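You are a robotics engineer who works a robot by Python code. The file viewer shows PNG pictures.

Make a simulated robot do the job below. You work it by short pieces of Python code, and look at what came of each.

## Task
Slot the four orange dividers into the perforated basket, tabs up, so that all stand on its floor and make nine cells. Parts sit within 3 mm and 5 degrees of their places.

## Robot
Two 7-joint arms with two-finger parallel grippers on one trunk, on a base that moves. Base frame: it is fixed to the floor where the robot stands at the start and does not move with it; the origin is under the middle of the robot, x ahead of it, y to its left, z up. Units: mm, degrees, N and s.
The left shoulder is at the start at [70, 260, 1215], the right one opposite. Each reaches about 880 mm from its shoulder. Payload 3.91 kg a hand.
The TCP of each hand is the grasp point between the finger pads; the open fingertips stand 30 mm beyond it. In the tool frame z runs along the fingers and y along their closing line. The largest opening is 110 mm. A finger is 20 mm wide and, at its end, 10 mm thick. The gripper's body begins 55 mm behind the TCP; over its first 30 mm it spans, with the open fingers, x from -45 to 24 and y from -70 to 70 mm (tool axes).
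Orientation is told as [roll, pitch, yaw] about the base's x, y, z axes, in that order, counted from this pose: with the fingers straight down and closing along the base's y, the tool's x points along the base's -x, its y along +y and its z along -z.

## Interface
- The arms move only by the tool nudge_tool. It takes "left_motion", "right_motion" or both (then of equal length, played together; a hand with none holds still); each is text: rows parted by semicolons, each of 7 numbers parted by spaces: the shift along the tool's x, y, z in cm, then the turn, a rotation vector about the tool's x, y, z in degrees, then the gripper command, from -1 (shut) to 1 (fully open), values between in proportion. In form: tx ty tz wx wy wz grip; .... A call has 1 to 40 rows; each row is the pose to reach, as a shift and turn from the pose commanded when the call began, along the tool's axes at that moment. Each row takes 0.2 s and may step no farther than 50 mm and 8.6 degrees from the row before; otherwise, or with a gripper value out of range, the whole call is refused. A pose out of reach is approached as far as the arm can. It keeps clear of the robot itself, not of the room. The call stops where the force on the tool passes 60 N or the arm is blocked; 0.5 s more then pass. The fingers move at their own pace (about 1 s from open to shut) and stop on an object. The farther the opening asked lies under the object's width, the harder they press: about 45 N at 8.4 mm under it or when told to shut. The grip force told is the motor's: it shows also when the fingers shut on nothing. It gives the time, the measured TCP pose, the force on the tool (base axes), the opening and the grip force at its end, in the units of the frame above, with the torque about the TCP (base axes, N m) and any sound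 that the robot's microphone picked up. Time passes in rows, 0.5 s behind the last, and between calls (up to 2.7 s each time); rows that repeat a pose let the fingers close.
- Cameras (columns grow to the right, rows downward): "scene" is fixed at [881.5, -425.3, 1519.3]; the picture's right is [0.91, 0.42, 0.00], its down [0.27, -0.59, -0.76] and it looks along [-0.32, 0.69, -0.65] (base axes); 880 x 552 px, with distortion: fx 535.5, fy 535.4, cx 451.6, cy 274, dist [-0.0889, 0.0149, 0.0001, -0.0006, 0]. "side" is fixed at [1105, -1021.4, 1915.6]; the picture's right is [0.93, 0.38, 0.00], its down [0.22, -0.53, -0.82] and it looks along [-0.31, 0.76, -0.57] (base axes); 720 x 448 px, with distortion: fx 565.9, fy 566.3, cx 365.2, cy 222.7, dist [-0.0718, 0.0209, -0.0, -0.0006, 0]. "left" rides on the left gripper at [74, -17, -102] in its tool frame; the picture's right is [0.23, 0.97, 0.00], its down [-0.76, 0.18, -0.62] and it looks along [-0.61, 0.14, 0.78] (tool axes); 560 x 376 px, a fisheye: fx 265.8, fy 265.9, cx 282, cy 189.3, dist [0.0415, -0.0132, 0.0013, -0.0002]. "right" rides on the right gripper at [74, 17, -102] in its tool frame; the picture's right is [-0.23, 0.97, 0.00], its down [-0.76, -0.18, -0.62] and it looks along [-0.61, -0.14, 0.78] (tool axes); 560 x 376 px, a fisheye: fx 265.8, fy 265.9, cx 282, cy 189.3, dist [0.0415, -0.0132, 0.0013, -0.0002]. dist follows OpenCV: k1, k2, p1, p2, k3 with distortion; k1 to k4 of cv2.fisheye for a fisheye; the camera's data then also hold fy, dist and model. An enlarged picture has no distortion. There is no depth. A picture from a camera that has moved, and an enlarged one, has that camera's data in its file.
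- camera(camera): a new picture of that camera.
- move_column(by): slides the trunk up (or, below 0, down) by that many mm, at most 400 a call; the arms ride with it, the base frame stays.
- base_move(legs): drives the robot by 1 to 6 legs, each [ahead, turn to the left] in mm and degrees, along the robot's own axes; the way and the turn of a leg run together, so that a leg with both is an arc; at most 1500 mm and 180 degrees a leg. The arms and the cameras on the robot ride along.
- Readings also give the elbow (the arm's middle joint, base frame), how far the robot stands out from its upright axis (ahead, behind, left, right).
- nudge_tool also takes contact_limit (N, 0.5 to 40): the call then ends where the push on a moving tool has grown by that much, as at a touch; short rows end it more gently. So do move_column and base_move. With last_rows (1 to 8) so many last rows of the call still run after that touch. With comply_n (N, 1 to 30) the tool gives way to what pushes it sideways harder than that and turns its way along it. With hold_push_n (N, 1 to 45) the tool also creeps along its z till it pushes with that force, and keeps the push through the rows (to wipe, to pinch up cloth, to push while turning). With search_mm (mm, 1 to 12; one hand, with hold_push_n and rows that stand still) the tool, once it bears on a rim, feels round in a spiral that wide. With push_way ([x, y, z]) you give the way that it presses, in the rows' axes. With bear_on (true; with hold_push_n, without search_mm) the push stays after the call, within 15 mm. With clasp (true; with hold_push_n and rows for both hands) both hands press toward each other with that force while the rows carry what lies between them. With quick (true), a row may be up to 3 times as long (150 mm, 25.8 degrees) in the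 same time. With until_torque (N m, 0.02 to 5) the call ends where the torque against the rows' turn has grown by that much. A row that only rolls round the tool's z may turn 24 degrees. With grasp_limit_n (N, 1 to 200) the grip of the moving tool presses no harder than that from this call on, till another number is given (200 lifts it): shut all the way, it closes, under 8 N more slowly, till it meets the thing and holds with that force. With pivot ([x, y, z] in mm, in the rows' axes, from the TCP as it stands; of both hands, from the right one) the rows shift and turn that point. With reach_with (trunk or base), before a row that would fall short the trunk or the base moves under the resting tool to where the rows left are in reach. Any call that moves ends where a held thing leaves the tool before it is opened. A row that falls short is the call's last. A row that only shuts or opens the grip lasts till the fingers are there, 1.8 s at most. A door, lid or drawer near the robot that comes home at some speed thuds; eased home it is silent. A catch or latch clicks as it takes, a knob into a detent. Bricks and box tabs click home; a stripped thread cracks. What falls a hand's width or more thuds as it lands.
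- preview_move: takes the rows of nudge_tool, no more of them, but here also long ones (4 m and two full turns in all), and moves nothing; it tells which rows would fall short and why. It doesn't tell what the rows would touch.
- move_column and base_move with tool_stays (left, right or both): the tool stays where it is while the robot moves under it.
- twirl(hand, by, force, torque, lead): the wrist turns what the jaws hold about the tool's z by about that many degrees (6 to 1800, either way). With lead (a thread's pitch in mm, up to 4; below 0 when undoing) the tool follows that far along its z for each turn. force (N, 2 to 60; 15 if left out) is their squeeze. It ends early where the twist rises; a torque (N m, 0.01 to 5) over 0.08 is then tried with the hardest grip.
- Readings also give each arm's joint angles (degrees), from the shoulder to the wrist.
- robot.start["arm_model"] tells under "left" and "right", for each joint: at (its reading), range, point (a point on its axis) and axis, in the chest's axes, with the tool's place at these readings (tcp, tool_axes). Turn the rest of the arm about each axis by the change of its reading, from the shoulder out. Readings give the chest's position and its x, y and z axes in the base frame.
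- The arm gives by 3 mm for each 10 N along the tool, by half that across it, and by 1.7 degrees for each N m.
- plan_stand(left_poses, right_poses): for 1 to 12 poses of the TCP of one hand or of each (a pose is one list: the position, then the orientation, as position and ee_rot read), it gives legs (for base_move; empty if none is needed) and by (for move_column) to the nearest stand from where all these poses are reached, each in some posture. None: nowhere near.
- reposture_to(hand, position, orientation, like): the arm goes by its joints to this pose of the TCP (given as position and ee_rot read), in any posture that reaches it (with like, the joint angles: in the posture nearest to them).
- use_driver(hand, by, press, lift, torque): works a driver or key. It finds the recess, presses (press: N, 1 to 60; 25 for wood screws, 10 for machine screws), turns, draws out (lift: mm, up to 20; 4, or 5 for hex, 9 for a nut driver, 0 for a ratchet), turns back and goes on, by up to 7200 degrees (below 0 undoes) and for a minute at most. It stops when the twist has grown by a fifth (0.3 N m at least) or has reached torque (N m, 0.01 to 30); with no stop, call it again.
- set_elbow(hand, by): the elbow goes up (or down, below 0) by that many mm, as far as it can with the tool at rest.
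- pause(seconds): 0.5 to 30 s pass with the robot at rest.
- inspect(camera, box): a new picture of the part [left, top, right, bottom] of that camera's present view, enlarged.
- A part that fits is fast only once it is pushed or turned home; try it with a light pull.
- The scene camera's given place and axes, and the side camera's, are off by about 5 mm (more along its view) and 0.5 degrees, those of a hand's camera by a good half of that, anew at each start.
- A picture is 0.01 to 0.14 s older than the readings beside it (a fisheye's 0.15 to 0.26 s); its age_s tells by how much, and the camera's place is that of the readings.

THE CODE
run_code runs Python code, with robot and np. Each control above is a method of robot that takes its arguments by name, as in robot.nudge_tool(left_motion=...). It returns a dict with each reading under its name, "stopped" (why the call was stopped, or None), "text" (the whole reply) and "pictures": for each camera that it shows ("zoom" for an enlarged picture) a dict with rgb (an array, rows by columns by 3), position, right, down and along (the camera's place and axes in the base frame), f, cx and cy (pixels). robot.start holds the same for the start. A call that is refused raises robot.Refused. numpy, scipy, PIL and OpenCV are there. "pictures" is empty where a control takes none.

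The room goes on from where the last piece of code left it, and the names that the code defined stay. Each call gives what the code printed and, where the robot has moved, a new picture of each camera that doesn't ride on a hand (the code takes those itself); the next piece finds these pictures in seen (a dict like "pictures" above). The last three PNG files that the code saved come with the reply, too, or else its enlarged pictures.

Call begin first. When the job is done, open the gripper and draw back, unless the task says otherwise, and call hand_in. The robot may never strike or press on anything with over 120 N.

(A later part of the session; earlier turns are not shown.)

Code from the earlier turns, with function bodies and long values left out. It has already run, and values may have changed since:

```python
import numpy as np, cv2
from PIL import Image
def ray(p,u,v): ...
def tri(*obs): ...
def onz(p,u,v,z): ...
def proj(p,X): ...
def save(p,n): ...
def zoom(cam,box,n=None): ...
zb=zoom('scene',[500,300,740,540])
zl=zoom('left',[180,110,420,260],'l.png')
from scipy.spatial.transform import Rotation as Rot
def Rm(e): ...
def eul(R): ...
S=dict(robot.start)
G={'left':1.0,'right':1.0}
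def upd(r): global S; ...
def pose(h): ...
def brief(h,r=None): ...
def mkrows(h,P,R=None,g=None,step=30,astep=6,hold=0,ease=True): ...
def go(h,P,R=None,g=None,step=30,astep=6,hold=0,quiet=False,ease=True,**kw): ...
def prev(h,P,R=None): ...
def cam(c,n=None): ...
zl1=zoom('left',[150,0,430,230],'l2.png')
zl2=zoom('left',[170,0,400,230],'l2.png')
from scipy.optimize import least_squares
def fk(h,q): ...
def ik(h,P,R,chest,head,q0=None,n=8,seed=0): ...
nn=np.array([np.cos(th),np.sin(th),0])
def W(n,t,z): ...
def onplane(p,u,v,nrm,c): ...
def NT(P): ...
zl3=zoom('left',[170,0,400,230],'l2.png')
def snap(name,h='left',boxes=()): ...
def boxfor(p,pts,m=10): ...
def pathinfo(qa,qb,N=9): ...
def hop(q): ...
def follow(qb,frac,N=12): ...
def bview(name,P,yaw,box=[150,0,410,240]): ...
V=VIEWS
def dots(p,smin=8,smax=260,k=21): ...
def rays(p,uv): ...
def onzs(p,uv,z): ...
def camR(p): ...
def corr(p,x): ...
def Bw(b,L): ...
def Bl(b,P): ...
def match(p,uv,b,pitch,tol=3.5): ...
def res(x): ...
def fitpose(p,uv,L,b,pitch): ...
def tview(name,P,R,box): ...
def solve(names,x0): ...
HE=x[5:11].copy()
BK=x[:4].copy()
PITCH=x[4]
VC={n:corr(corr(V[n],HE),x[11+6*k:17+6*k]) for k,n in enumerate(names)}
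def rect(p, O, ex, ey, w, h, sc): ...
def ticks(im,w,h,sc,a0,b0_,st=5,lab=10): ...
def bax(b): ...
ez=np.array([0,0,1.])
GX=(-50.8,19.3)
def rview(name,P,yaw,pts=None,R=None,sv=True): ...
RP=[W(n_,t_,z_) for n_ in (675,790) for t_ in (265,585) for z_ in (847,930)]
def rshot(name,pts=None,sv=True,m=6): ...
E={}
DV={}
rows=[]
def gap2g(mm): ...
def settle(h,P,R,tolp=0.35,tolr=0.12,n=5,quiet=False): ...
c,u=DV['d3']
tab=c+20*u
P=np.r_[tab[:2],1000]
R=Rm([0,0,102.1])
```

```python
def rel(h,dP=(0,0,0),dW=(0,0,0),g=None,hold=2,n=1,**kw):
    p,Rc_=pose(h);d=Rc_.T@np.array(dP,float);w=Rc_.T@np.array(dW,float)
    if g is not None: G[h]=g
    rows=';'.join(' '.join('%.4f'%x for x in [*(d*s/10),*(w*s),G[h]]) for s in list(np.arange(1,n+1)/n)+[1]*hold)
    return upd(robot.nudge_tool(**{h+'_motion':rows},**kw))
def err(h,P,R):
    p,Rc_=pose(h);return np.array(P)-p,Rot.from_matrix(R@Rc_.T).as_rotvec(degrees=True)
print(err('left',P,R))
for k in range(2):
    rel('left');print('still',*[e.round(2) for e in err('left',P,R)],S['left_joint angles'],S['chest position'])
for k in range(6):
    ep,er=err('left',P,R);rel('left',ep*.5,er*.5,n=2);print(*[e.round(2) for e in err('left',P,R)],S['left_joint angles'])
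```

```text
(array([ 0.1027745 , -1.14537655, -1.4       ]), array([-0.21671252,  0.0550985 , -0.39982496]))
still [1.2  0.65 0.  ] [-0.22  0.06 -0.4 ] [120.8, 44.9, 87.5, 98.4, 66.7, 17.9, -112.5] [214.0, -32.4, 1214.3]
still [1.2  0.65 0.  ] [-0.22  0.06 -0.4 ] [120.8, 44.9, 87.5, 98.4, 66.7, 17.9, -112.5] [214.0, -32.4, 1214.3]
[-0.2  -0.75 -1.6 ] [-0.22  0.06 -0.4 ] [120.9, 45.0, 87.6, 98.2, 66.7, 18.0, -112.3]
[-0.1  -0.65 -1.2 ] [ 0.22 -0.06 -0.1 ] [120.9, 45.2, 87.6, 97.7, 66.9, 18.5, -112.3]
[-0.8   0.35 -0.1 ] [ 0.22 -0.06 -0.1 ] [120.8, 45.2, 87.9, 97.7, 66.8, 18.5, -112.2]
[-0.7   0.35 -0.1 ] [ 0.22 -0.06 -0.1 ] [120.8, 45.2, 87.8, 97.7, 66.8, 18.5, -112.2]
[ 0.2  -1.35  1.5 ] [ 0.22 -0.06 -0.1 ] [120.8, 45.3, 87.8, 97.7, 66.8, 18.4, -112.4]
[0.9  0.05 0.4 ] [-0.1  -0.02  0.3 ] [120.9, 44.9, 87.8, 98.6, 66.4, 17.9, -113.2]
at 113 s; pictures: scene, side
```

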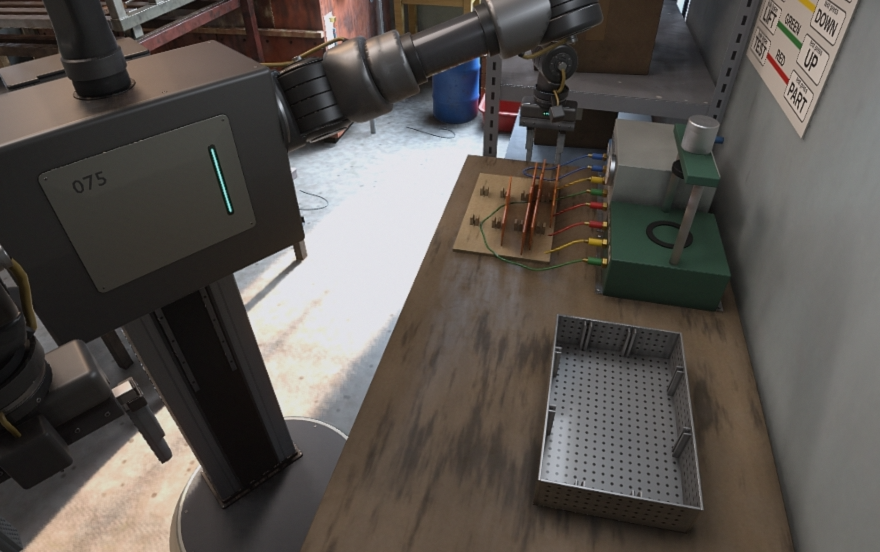

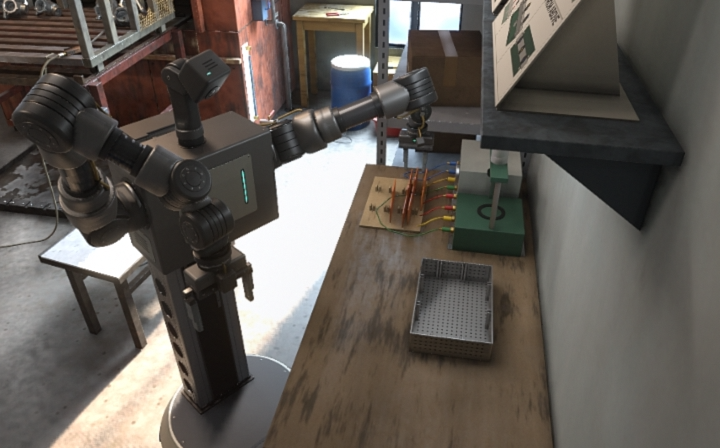

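```python
Ts=[];Rs=[]
for n,p in V.items():
    if 'tcp' in p:
        t,Rt_=p['tcp'];Ts.append(Rt_.T@(p['position']-t));Rs.append(Rt_.T@camR(p))
Ts=np.array(Ts);Rmean=Rot.from_matrix(Rs).mean()
print(Ts.round(1),Ts.mean(0),Ts.std(0))
print((Rot.from_matrix(Rs)*Rmean.inv()).as_rotvec(degrees=True).std(0),Rmean.as_matrix().round(4))
```

```text
[[  73.1  -19.  -102.7]
 [  74.8  -18.6 -103.9]
 [  73.4  -18.9 -103. ]
 [  73.4  -16.6 -103.9]
 [  72.4  -17.5 -102.3]
 [  73.6  -17.2 -103. ]
 [  73.5  -15.9 -103.4]
 [  74.9  -17.  -103. ]
 [  73.2  -16.6 -103.2]
 [  74.2  -16.7 -103.2]
 [  74.1  -16.2 -103.8]
 [  73.2  -17.4 -103.1]
 [  73.1  -16.4 -102.4]
 [  75.   -16.1 -102.5]] [  73.70277548  -17.13586668 -103.10375216] [0.75200252 0.97562651 0.49472369]
[0.0786762  0.06762789 0.07808771] [[ 2.274e-01 -7.615e-01 -6.070e-01]
 [ 9.738e-01  1.776e-01  1.420e-01]
 [-3.000e-04 -6.234e-01  7.819e-01]]
at 113 s; pictures: none, as the robot has not moved
```

```python
MO=np.array([73.8,-17.1,-102.6]);MR=Rmean.as_matrix()
def tcp_of(p):
    R=camR(p)@MR.T;return np.array(p['position'])-R@MO,R
def cpose():
    return tcp_of(cam('left'))
def strip(p,c,u,z,w=40,L=310,sc=5):
    v=np.cross(ez,u);O=np.r_[c[:2],z]
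    return ticks(rect(p,O,u,v,L,w,sc),L,w,sc,0,0,5,10)
c,u=DV['d3']
ims=[strip(VC[v],c,u,908,w=30) for v in ('g1','r1','r3','r2')]+[strip(VC[v],c,u,930,w=30) for v in ('g1','r1','r3','r2')]
for im in ims: im[75,::6]=(0,0,255)
save(np.vstack(ims),'a.png')
```

```text
at 113 s; pictures: a.png
```

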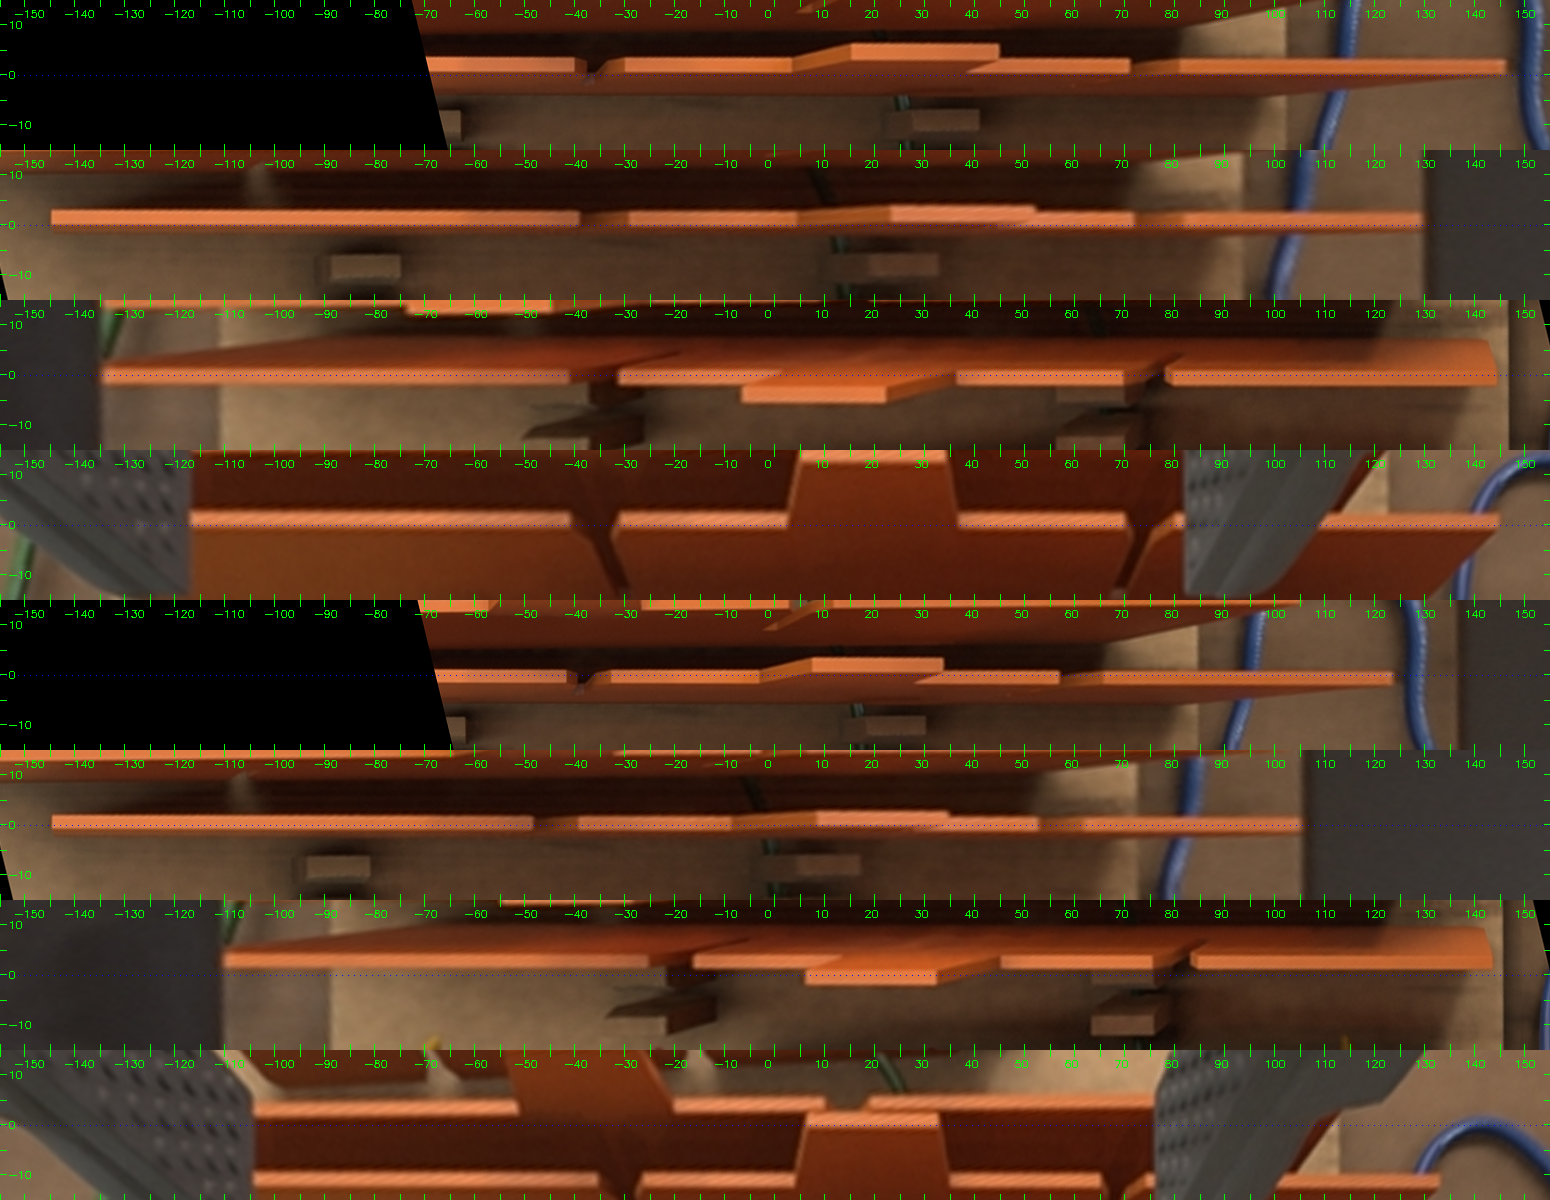

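```python
def cerr(P,R):
    p,Rc_=cpose();return np.array(P)-p,Rot.from_matrix(R@Rc_.T).as_rotvec(degrees=True)
def cgo(P,R,step=15,hold=2,quiet=False,**kw):
    ep,er=cerr(P,R);n=int(max(1,np.ceil(np.linalg.norm(ep)/step),np.ceil(np.linalg.norm(er)/4)))
    r=rel('left',ep,er,n=n,hold=hold,**kw)
    if not quiet:
        ep,er=cerr(P,R);print('err',ep.round(2),er.round(2),'F',S['left_wrist_force'],S.get('left_mean force'),'gap',S['left_finger_gap'],'stop',r['stopped'])
    return r
def cset(P,R,tp=0.5,tr=0.25,n=5,gain=0.7):
    for i in range(n+1):
        ep,er=cerr(P,R)
        if (np.abs(ep).max()<tp and np.abs(er).max()<tr) or i==n: break
        rel('left',ep*gain,er*gain*(np.abs(er)>tr*.6),n=2)
    print('cset',i,ep.round(2),er.round(2))
v=np.cross(ez,u);c3=c+1.5*v+0.2*u
tab=c3+20*u;R=Rm([0,0,102.1])
rel('left',g=gap2g(18),hold=4)
P=np.r_[tab[:2],968];cgo(P,R);cset(P,R)
g2=rshot('g2',[c3+u*s_+ez*z_+nn*n_ for s_ in (-40,100) for z_ in (0,22) for n_ in (-30,30)])
ims=[strip(g2,c3,u,z,w=40) for z in (909,931,938)]
for im in ims: im[100,::6]=(0,0,255)
save(np.vstack(ims),'a.png')
zoom('scene',[500,130,590,220],'s.png')
```

```text
err [-1.72  1.44 -0.22] [-0.17  0.14  0.21] F [-0.8, -0.1, -0.6] [0.22, -0.09, -0.35] gap 17.5 stop None
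cset 5 [-1.21  0.2   1.33] [ 0.14 -0.43  0.21]
at 120 s; pictures: scene, side, g2.png, a.png, s.png
```

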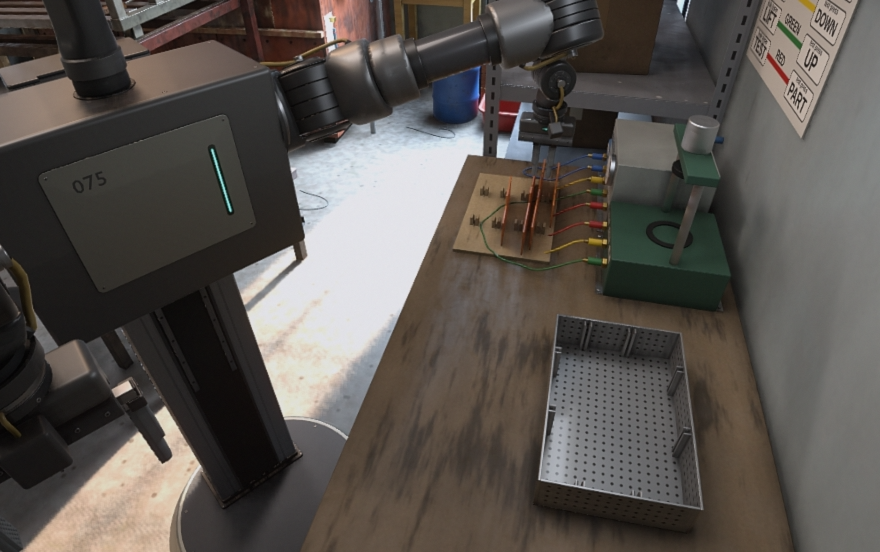

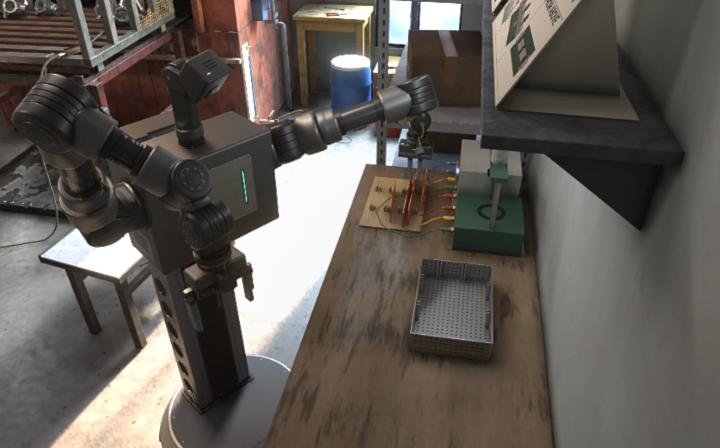

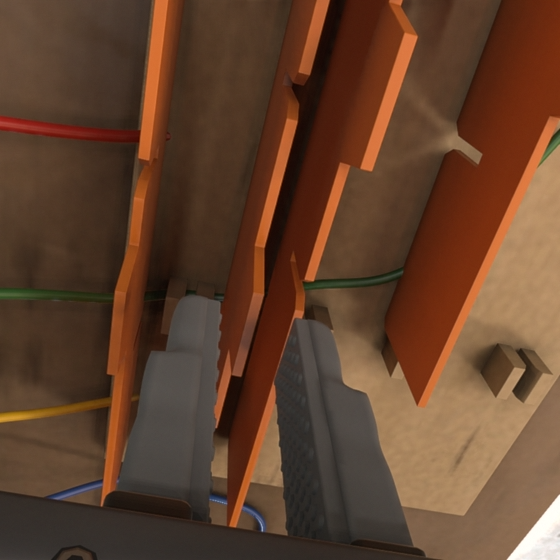

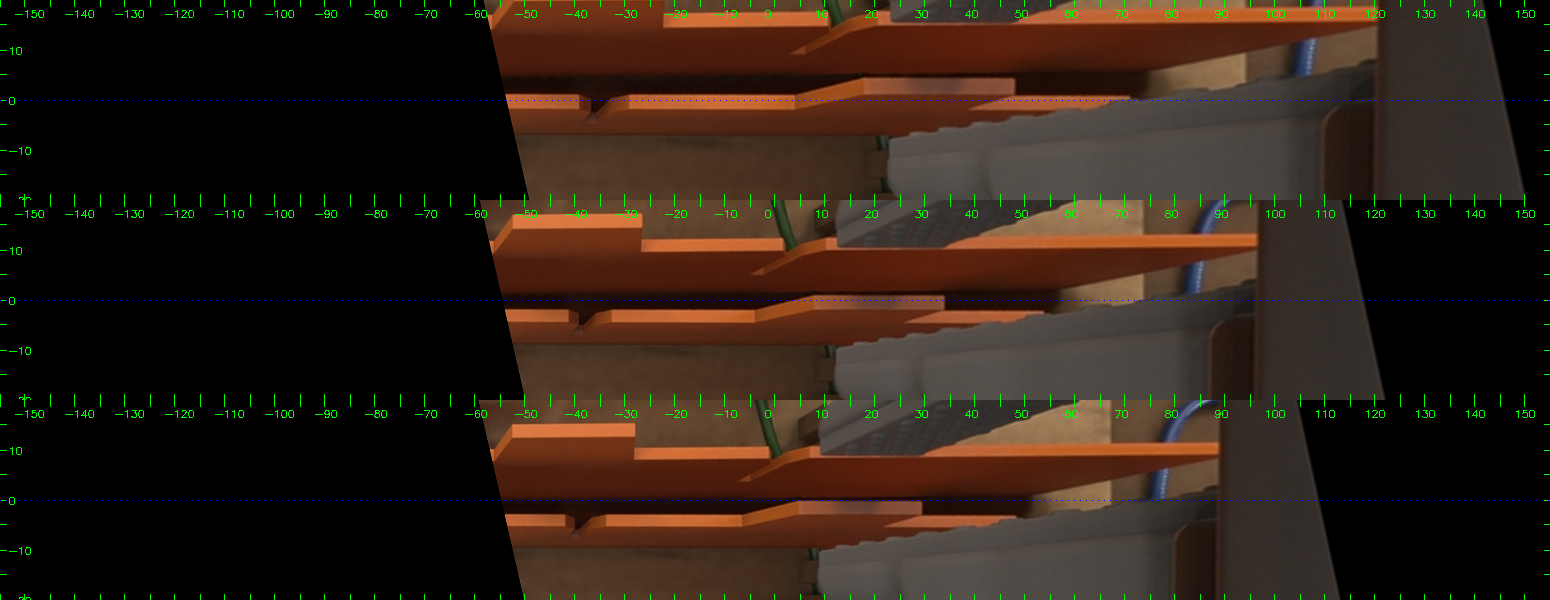

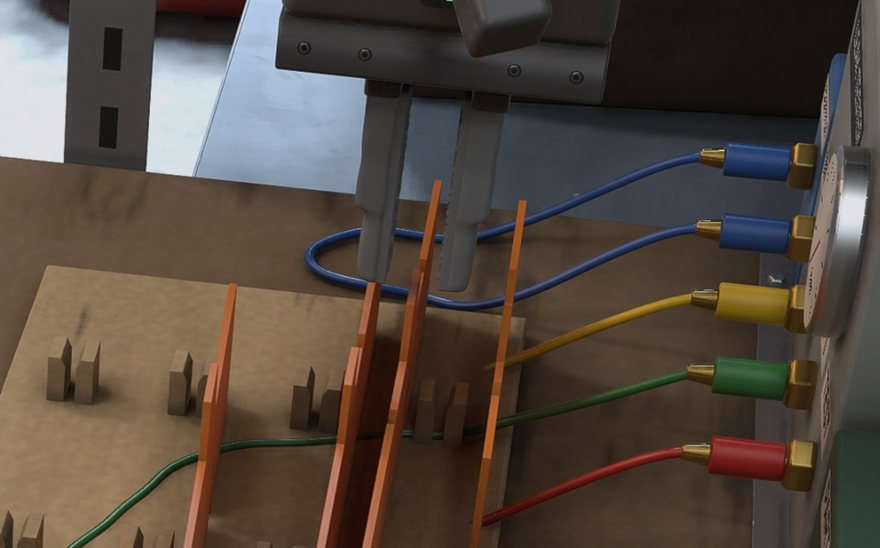

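```python
P=np.r_[tab[:2],943.5]
p,_=cpose();rel('left',[0,0,P[2]-p[2]],n=6,contact_limit=3);brief('left')
print(cerr(P,R))
g3=rshot('g3',[c3+u*s_+ez*z_+nn*n_ for s_ in (-40,80) for z_ in (0,22) for n_ in (-30,30)])
zt=cpose()[0][2]-30
ims=[strip(g3,c3,u,z,w=40) for z in (909,zt,931)]
for im in ims: im[100,::6]=(0,0,255)
save(np.vstack(ims),'a.png')
zoom('scene',[510,150,580,220],'s.png');print(zt)
```

```text
left t 122.1 pos [628.3, 588.6, 944.3] rot [0.4, 0.0, 102.0] F [0.6, -0.4, -0.2] M [0.01, 0.01, -0.02] gap 17.5 gf 0.0 q [115.4, 48.3, 97.5, 97.1, 61.2, 13.6, -113.2] elb [686.7, 380.4, 1310.9] stop None
(array([-0.9688605 ,  1.31453143, -0.80154366]), array([ 0.1337162 , -0.46065045,  0.14846697]))
914.3015436633428
at 122 s; pictures: scene, side, g3.png, a.png, s.png
```

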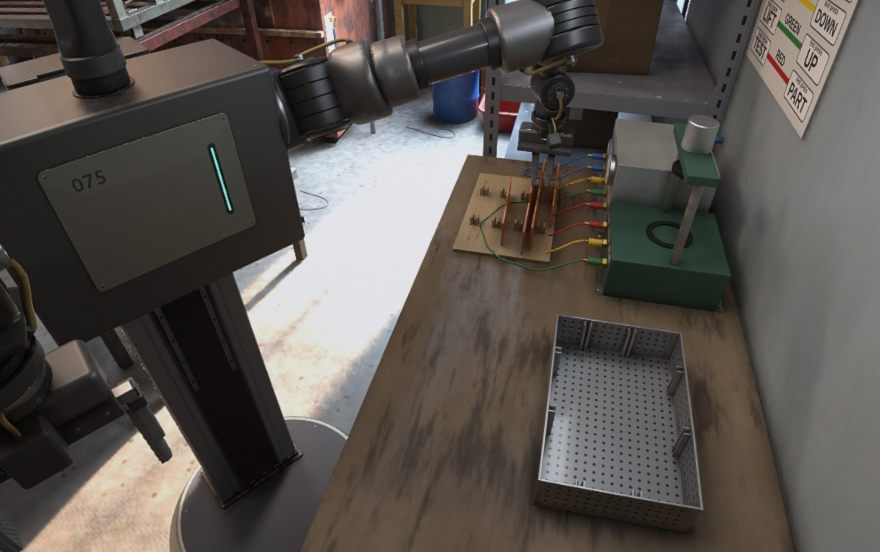

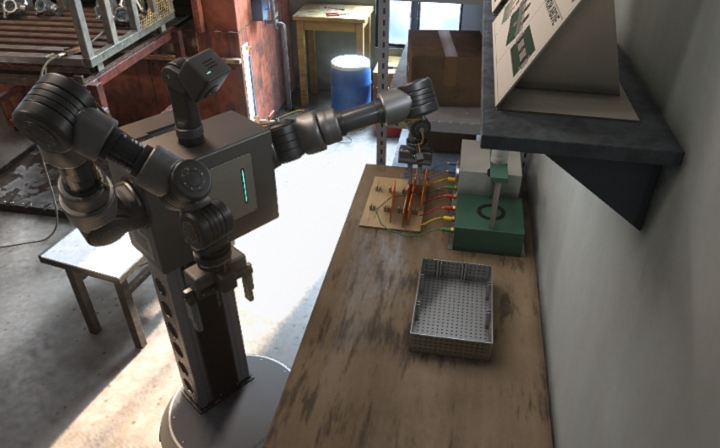

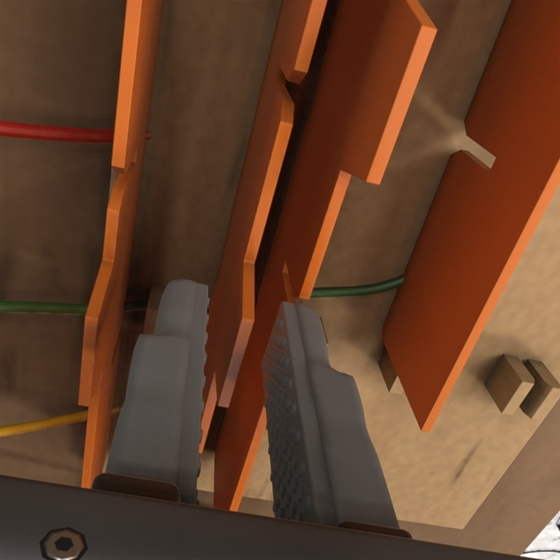

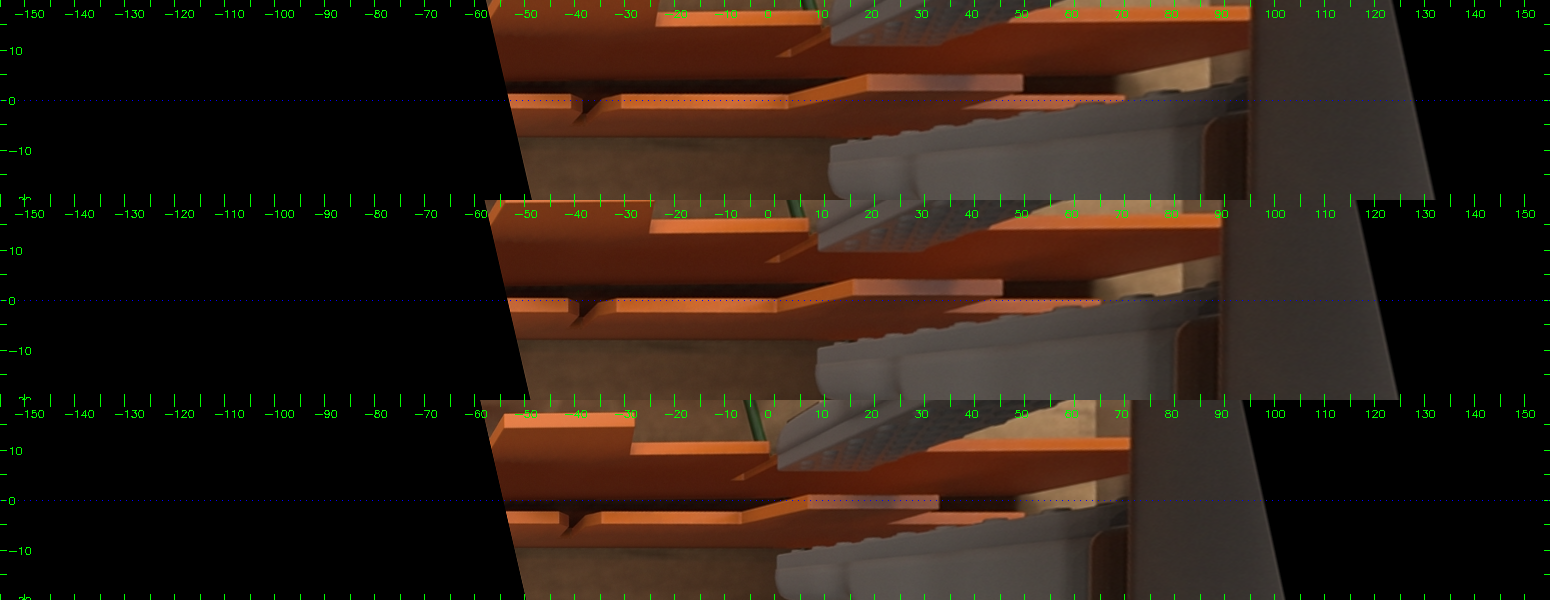

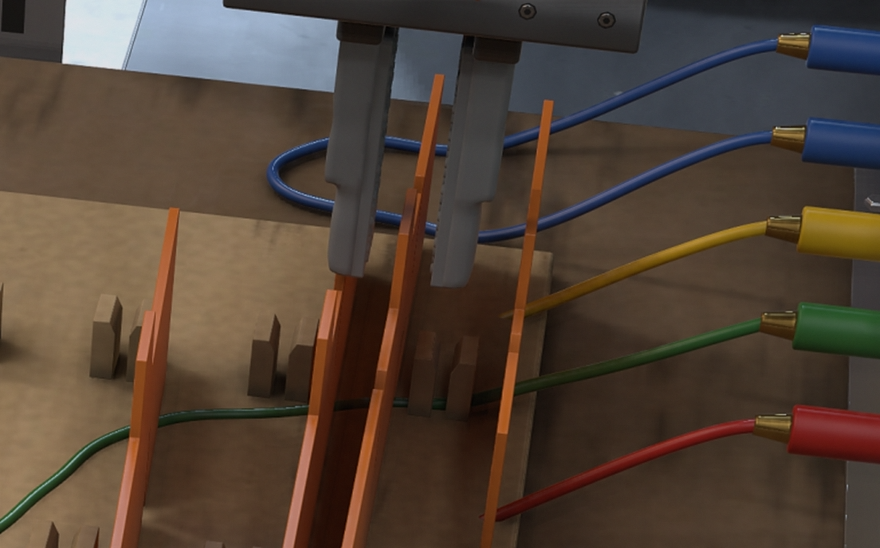

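```python
rel('left',g=gap2g(9),hold=2)
rel('left',g=-1,hold=4);brief('left')
rel('left',[0,0,12],n=4);brief('left')
h1=rshot('h1',[c3+u*s_+ez*(z_+12)+nn*n_ for s_ in (-60,100) for z_ in (0,22) for n_ in (-30,30)])
zoom('scene',[480,140,600,260],'s.png')
```

```text
left t 124.5 pos [628.7, 588.9, 944.8] rot [0.4, 0.0, 102.0] F [-0.1, -0.2, -0.4] M [0.0, 0.01, 0.03] gap 1.6 gf 45.2 q [115.5, 48.3, 97.4, 97.0, 61.3, 13.7, -113.1] elb [687.1, 379.7, 1312.4] stop None
left t 125.8 pos [629.1, 589.4, 956.2] rot [0.5, 0.1, 102.0] F [1.0, -0.4, -0.2] M [0.01, 0.0, -0.03] gap 1.6 gf 45.2 q [116.6, 47.7, 95.3, 97.4, 62.4, 14.7, -113.2] elb [689.1, 376.7, 1316.0] stop None
at 126 s; pictures: scene, side, h1.png, s.png
```

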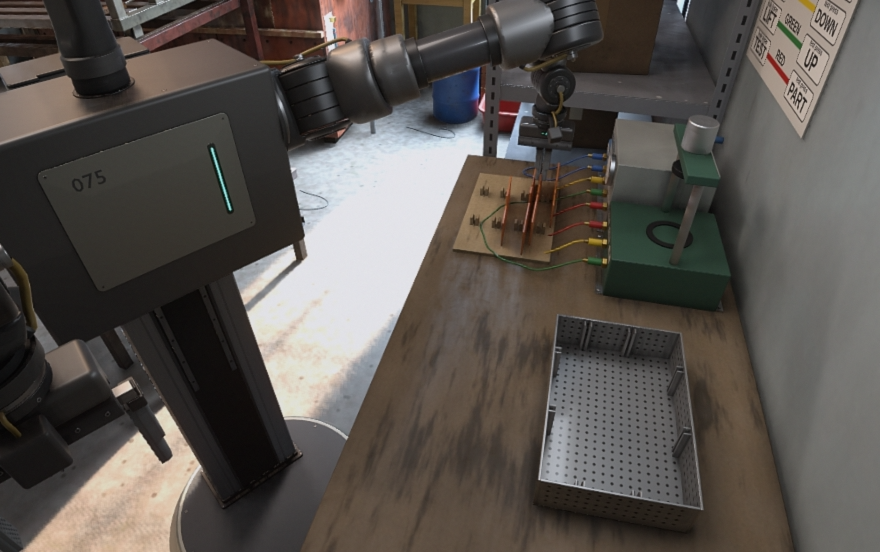

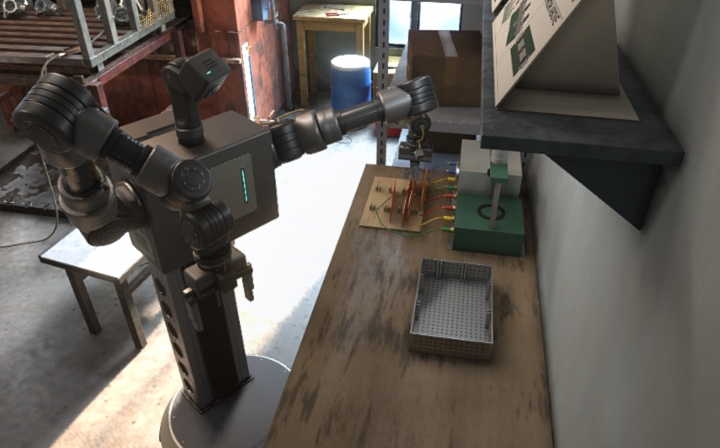

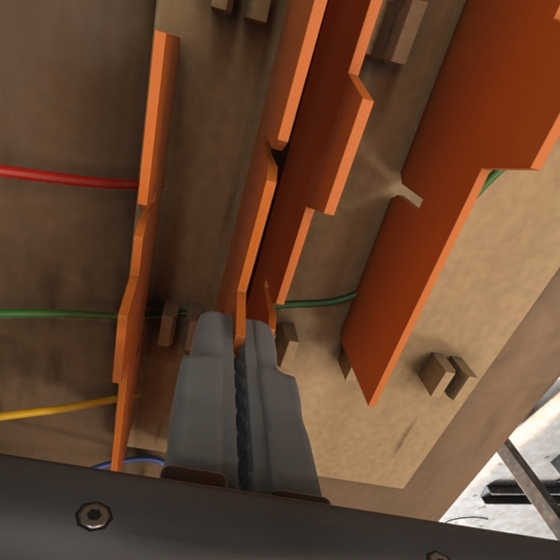

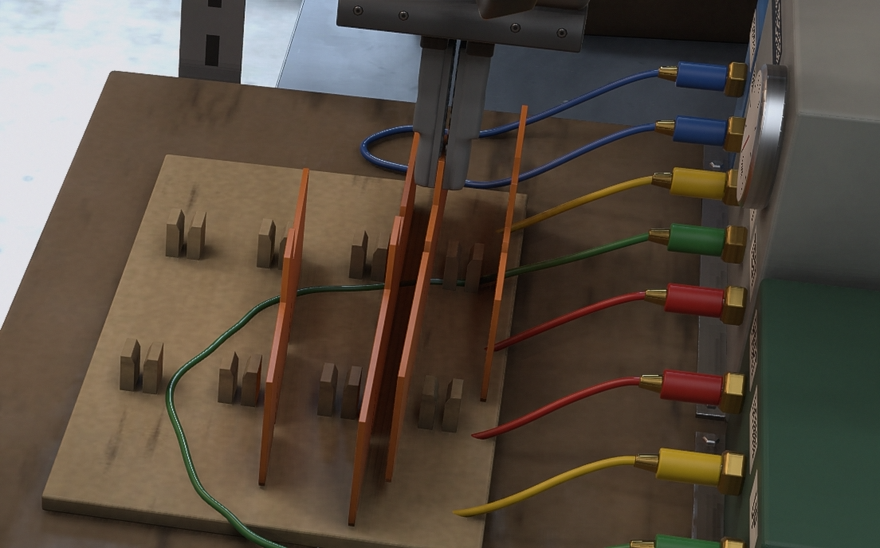

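```python
rel('left',[0,0,3+105],n=12,hold=1);brief('left')
zs=zoom('scene',[520,300,720,540],'s.png')
ds=dots(zs,smin=6,smax=150,k=15)
# first the rim corners, then the holes
cs=np.array([[-102,149.5,62],[97,149.5,62],[-102,-150,62],[97,-150,62]])
s=least_squares(lambda y:np.r_[(proj(corr(zb,y),Bw(BK,cs))-np.array([(290,32),(566,73),(251,396),(624,473)])).ravel(),y/[5,5,8,.5,.5,.5]],np.zeros(6));SE=s.x;print(SE,s.fun.round(1))
for tol in (3,1.2,0.7):
    m=match(corr(zs,SE),ds,BK,PITCH,tol)
    s=least_squares(lambda y:np.r_[(proj(corr(zs,y),Bw(BK,m[1]*PITCH))-m[0]).ravel()/.3,(proj(corr(zb,y),Bw(BK,cs))-np.array([(290,32),(566,73),(251,396),(624,473)])).ravel()/1.5,y/[5,5,8,.5,.5,.5]],SE,x_scale='jac');SE=s.x
    print(len(m[0]),SE.round(2),np.median(abs(s.fun))*.3,s.fun[-14:-6].round(1)*1.5)
```

```text
left t 128.8 pos [629.5, 588.3, 1064.6] rot [0.5, 0.0, 102.0] F [0.4, -0.6, -0.9] M [-0.01, 0.01, -0.01] gap 1.6 gf 44.9 q [129.1, 41.3, 79.5, 97.5, 68.5, 26.2, -112.0] elb [666.7, 355.2, 1383.9] stop None
[ 2.13003226 -2.48899118 -5.428766    0.04313316 -0.04232849  0.13429791] [-0.2 -0.5 -0.1  0.6 -0.  -0.1  0.3  0.   0.4 -0.5 -0.7  0.1 -0.1  0.3]
285 [-0.68 -3.23 -4.13 -0.07  0.16  0.01] 0.14024445866756707 [-0.75 -1.2  -0.9   0.45 -0.   -0.45 -0.    0.  ]
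280 [ 0.46 -3.29 -3.76 -0.07  0.11  0.04] 0.11896104719639311 [-0.9  -1.35 -0.75  0.3  -0.45 -0.15 -0.15  0.3 ]
273 [ 0.39 -3.5  -3.37 -0.09  0.12  0.04] 0.11887393264312607 [-0.9  -1.35 -0.75  0.15 -0.45  0.   -0.    0.6 ]
at 129 s; pictures: scene, side, s.png
```

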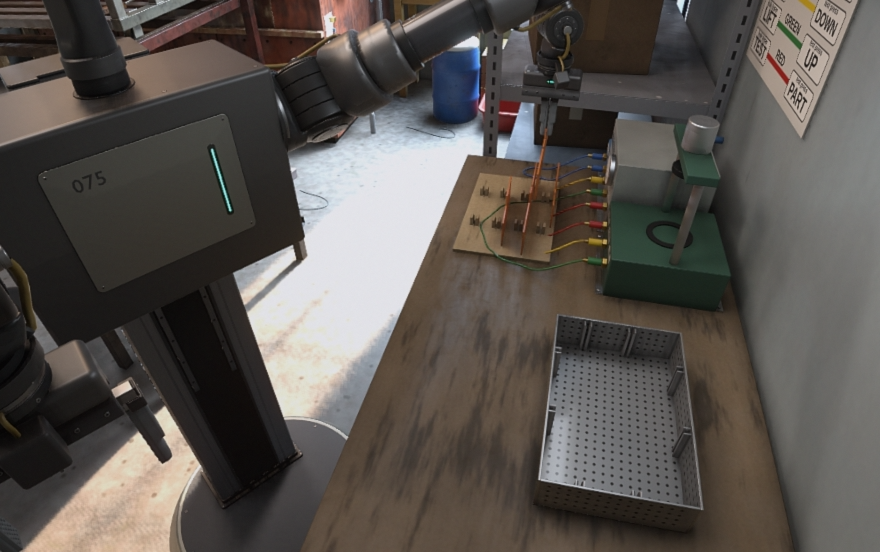

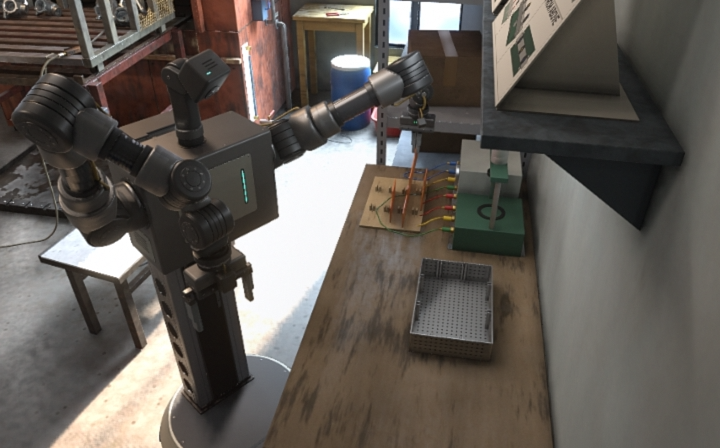

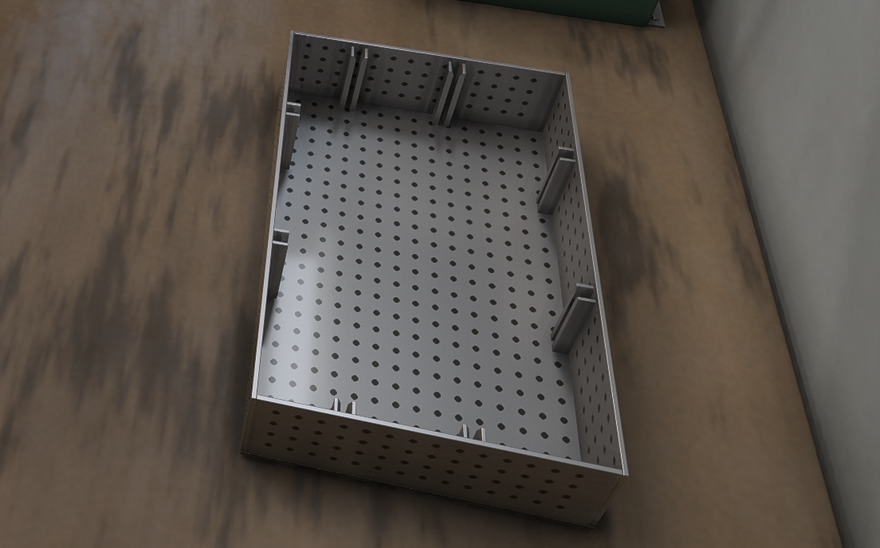

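```python
R=Rm([0,0,BK[3]+90])
go('left',W(770,60,1062),R,step=22)
P=Bw(BK,[GX[1],19.8,0])[0];P[2]=1050
go('left',P,R,step=20,hold=1)
P[2]=1014;cgo(P,R,step=8)
zs1=corr(zoom('scene',[540,270,720,520],'s.png'),SE)
h2=zoom('left',[170,0,390,225],'l.png')
```

```text
left t 130.5 pos [655.4, 498.0, 1063.6] rot [0.4, 0.1, 102.0] F [-0.1, 0.1, 0.5] M [-0.05, -0.02, 0.02] gap 0.1 gf 32.8 q [122.5, 27.9, 83.5, 112.7, 69.2, 22.6, -111.9] elb [704.0, 264.8, 1392.0] stop stopped in row 7 (left hand): the held thing left the tool; the commanded pose is now the measured one
left t 136.8 pos [923.8, 110.9, 1048.7] rot [0.1, -0.3, 101.9] F [-0.2, -1.1, 0.8] M [0.05, -0.01, 0.01] gap 0.1 gf 33.1 q [114.2, -6.9, 119.2, 75.7, 70.5, 29.9, -33.1] elb [695.6, 30.2, 1357.3] stop None
err [ 0.89 -0.69 -0.92] [-0.23 -0.09  0.24] F [-0.5, 0.4, -0.8] [0.29, -0.14, 0.19] gap 0.1 stop None
at 139 s; pictures: scene, side, s.png, l.png
```

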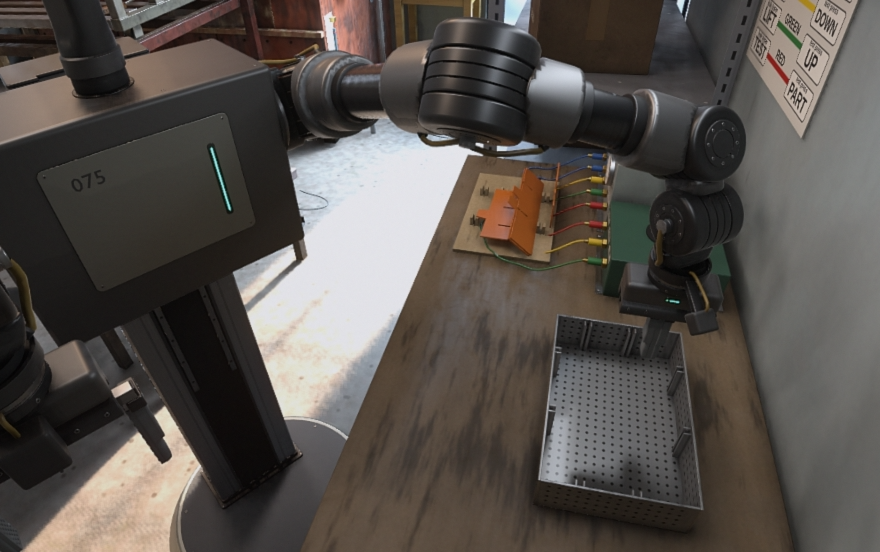

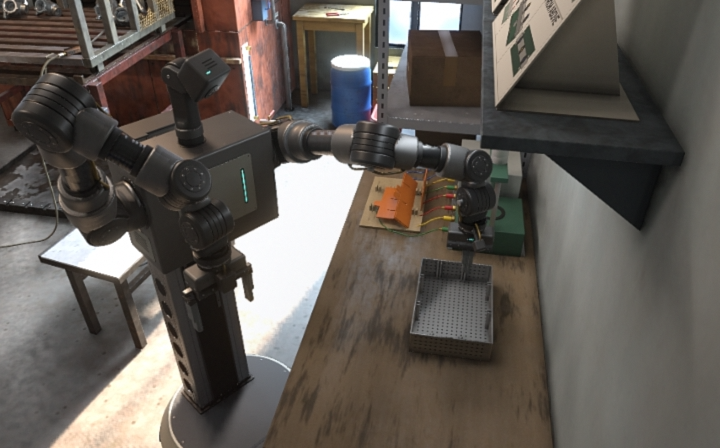

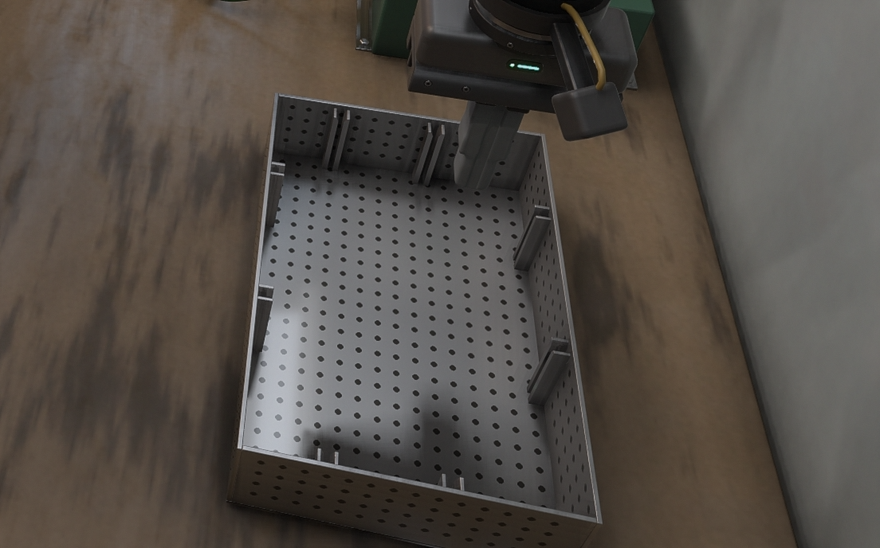

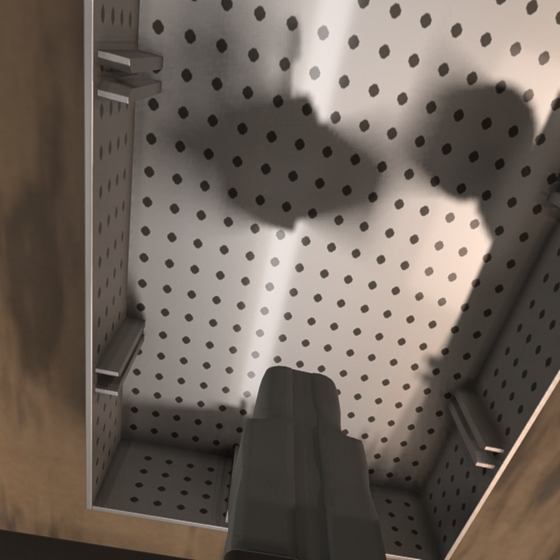

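```python
import os
print(sorted(os.listdir('.'))[-60:])
zoom('scene',[450,150,590,270],'s.png')
zoom('side',[355,160,445,240],'d.png')
```

```text
['.link', '.mark', '.new', '.shown', 'a.png', 'b.png', 'c.png', 'c1.png', 'c2.png', 'c3.png', 'c4.png', 'c5.png', 'c6.png', 'c7.png', 'c8.png', 'd.png', 'g1.png', 'g2.png', 'g3.png', 'h1.png', 'l.png', 'l2.png', 'now.json', 'pics', 'printed.txt', 'r.png', 'r1.png', 'r2.png', 'r3.png', 's.png']
at 139 s; pictures: s.png, d.png
```

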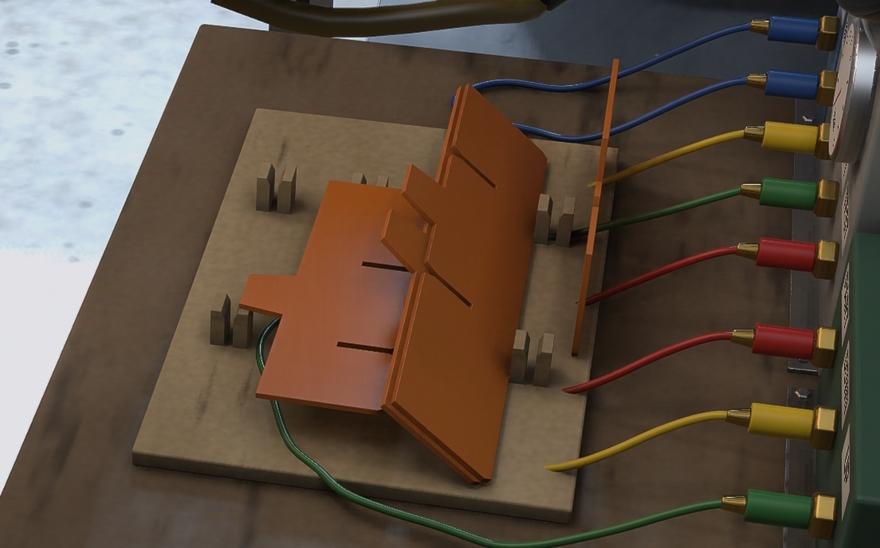

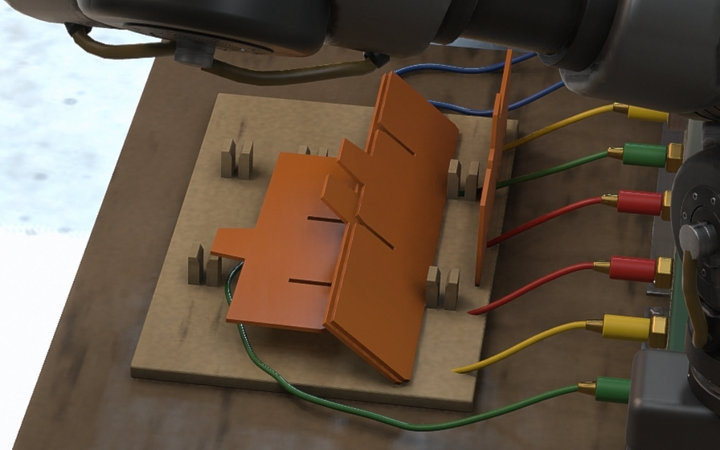

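```python
f=sorted(os.listdir('pics'));print(f[-24:])
scn=corr(seen['scene'],SE)
T=np.array([629.5,588.3,1064.6])
out=np.array([T+u*s_+ez*z_ for s_,z_ in [(-165,-35),(-165,-95),(125,-95),(125,-35)]])
print(proj(scn,out).round(1))
```

```text
['158_side.json', '158_side.png', '160_zoom.json', '160_zoom.png', '161_scene.json', '161_scene.png', '161_side.json', '161_side.png', '164_left.json', '164_left.png', '166_left.json', '166_left.png', '167_zoom.json', '167_zoom.png', '168_zoom.json', '168_zoom.png', '169_scene.json', '169_scene.png', '169_side.json', '169_side.png', '170_zoom.json', '170_zoom.png', '171_zoom.json', '171_zoom.png']
[[538.4 174.7]
 [535.2 202.3]
 [547.7 136.4]
 [550.6 112.1]]
at 139 s; pictures: none, as the robot has not moved
```

```python
ims=[]
for fn,pp in (('161_scene.png',scn),('161_side.png',seen['side'])):
    im=np.array(Image.open('pics/'+fn).convert('RGB'));uv=proj(pp,out);x0,y0=(uv.min(0)-[35,25]).astype(int)
    cr=cv2.resize(im[y0:y0+140,x0:x0+90],None,fx=6,fy=6,interpolation=cv2.INTER_CUBIC)
    for q in uv: cv2.circle(cr,tuple(((q-[x0,y0]+.5)*6).astype(int).tolist()),4,(0,255,0),-1)
    ims.append(cr)
save(np.hstack(ims),'a.png')
def tstrip(p,z,L=150,w=30,sc=8):
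    # picture of a plane fixed in the tool
    t,Rt_=p['T']
    return ticks(rect(p,t+Rt_[:,2]*z,Rt_[:,0],-Rt_[:,1],L,w,sc),L,w,sc,0,0,1,10)
h1['T']=tcp_of(V['h1']);g3['T']=tcp_of(V['g3'])
save(np.vstack([tstrip(g3,35.3),tstrip(h1,35.3),tstrip(g3,30),tstrip(h1,30)]),'b.png')
```

```text
at 139 s; pictures: a.png, b.png
```

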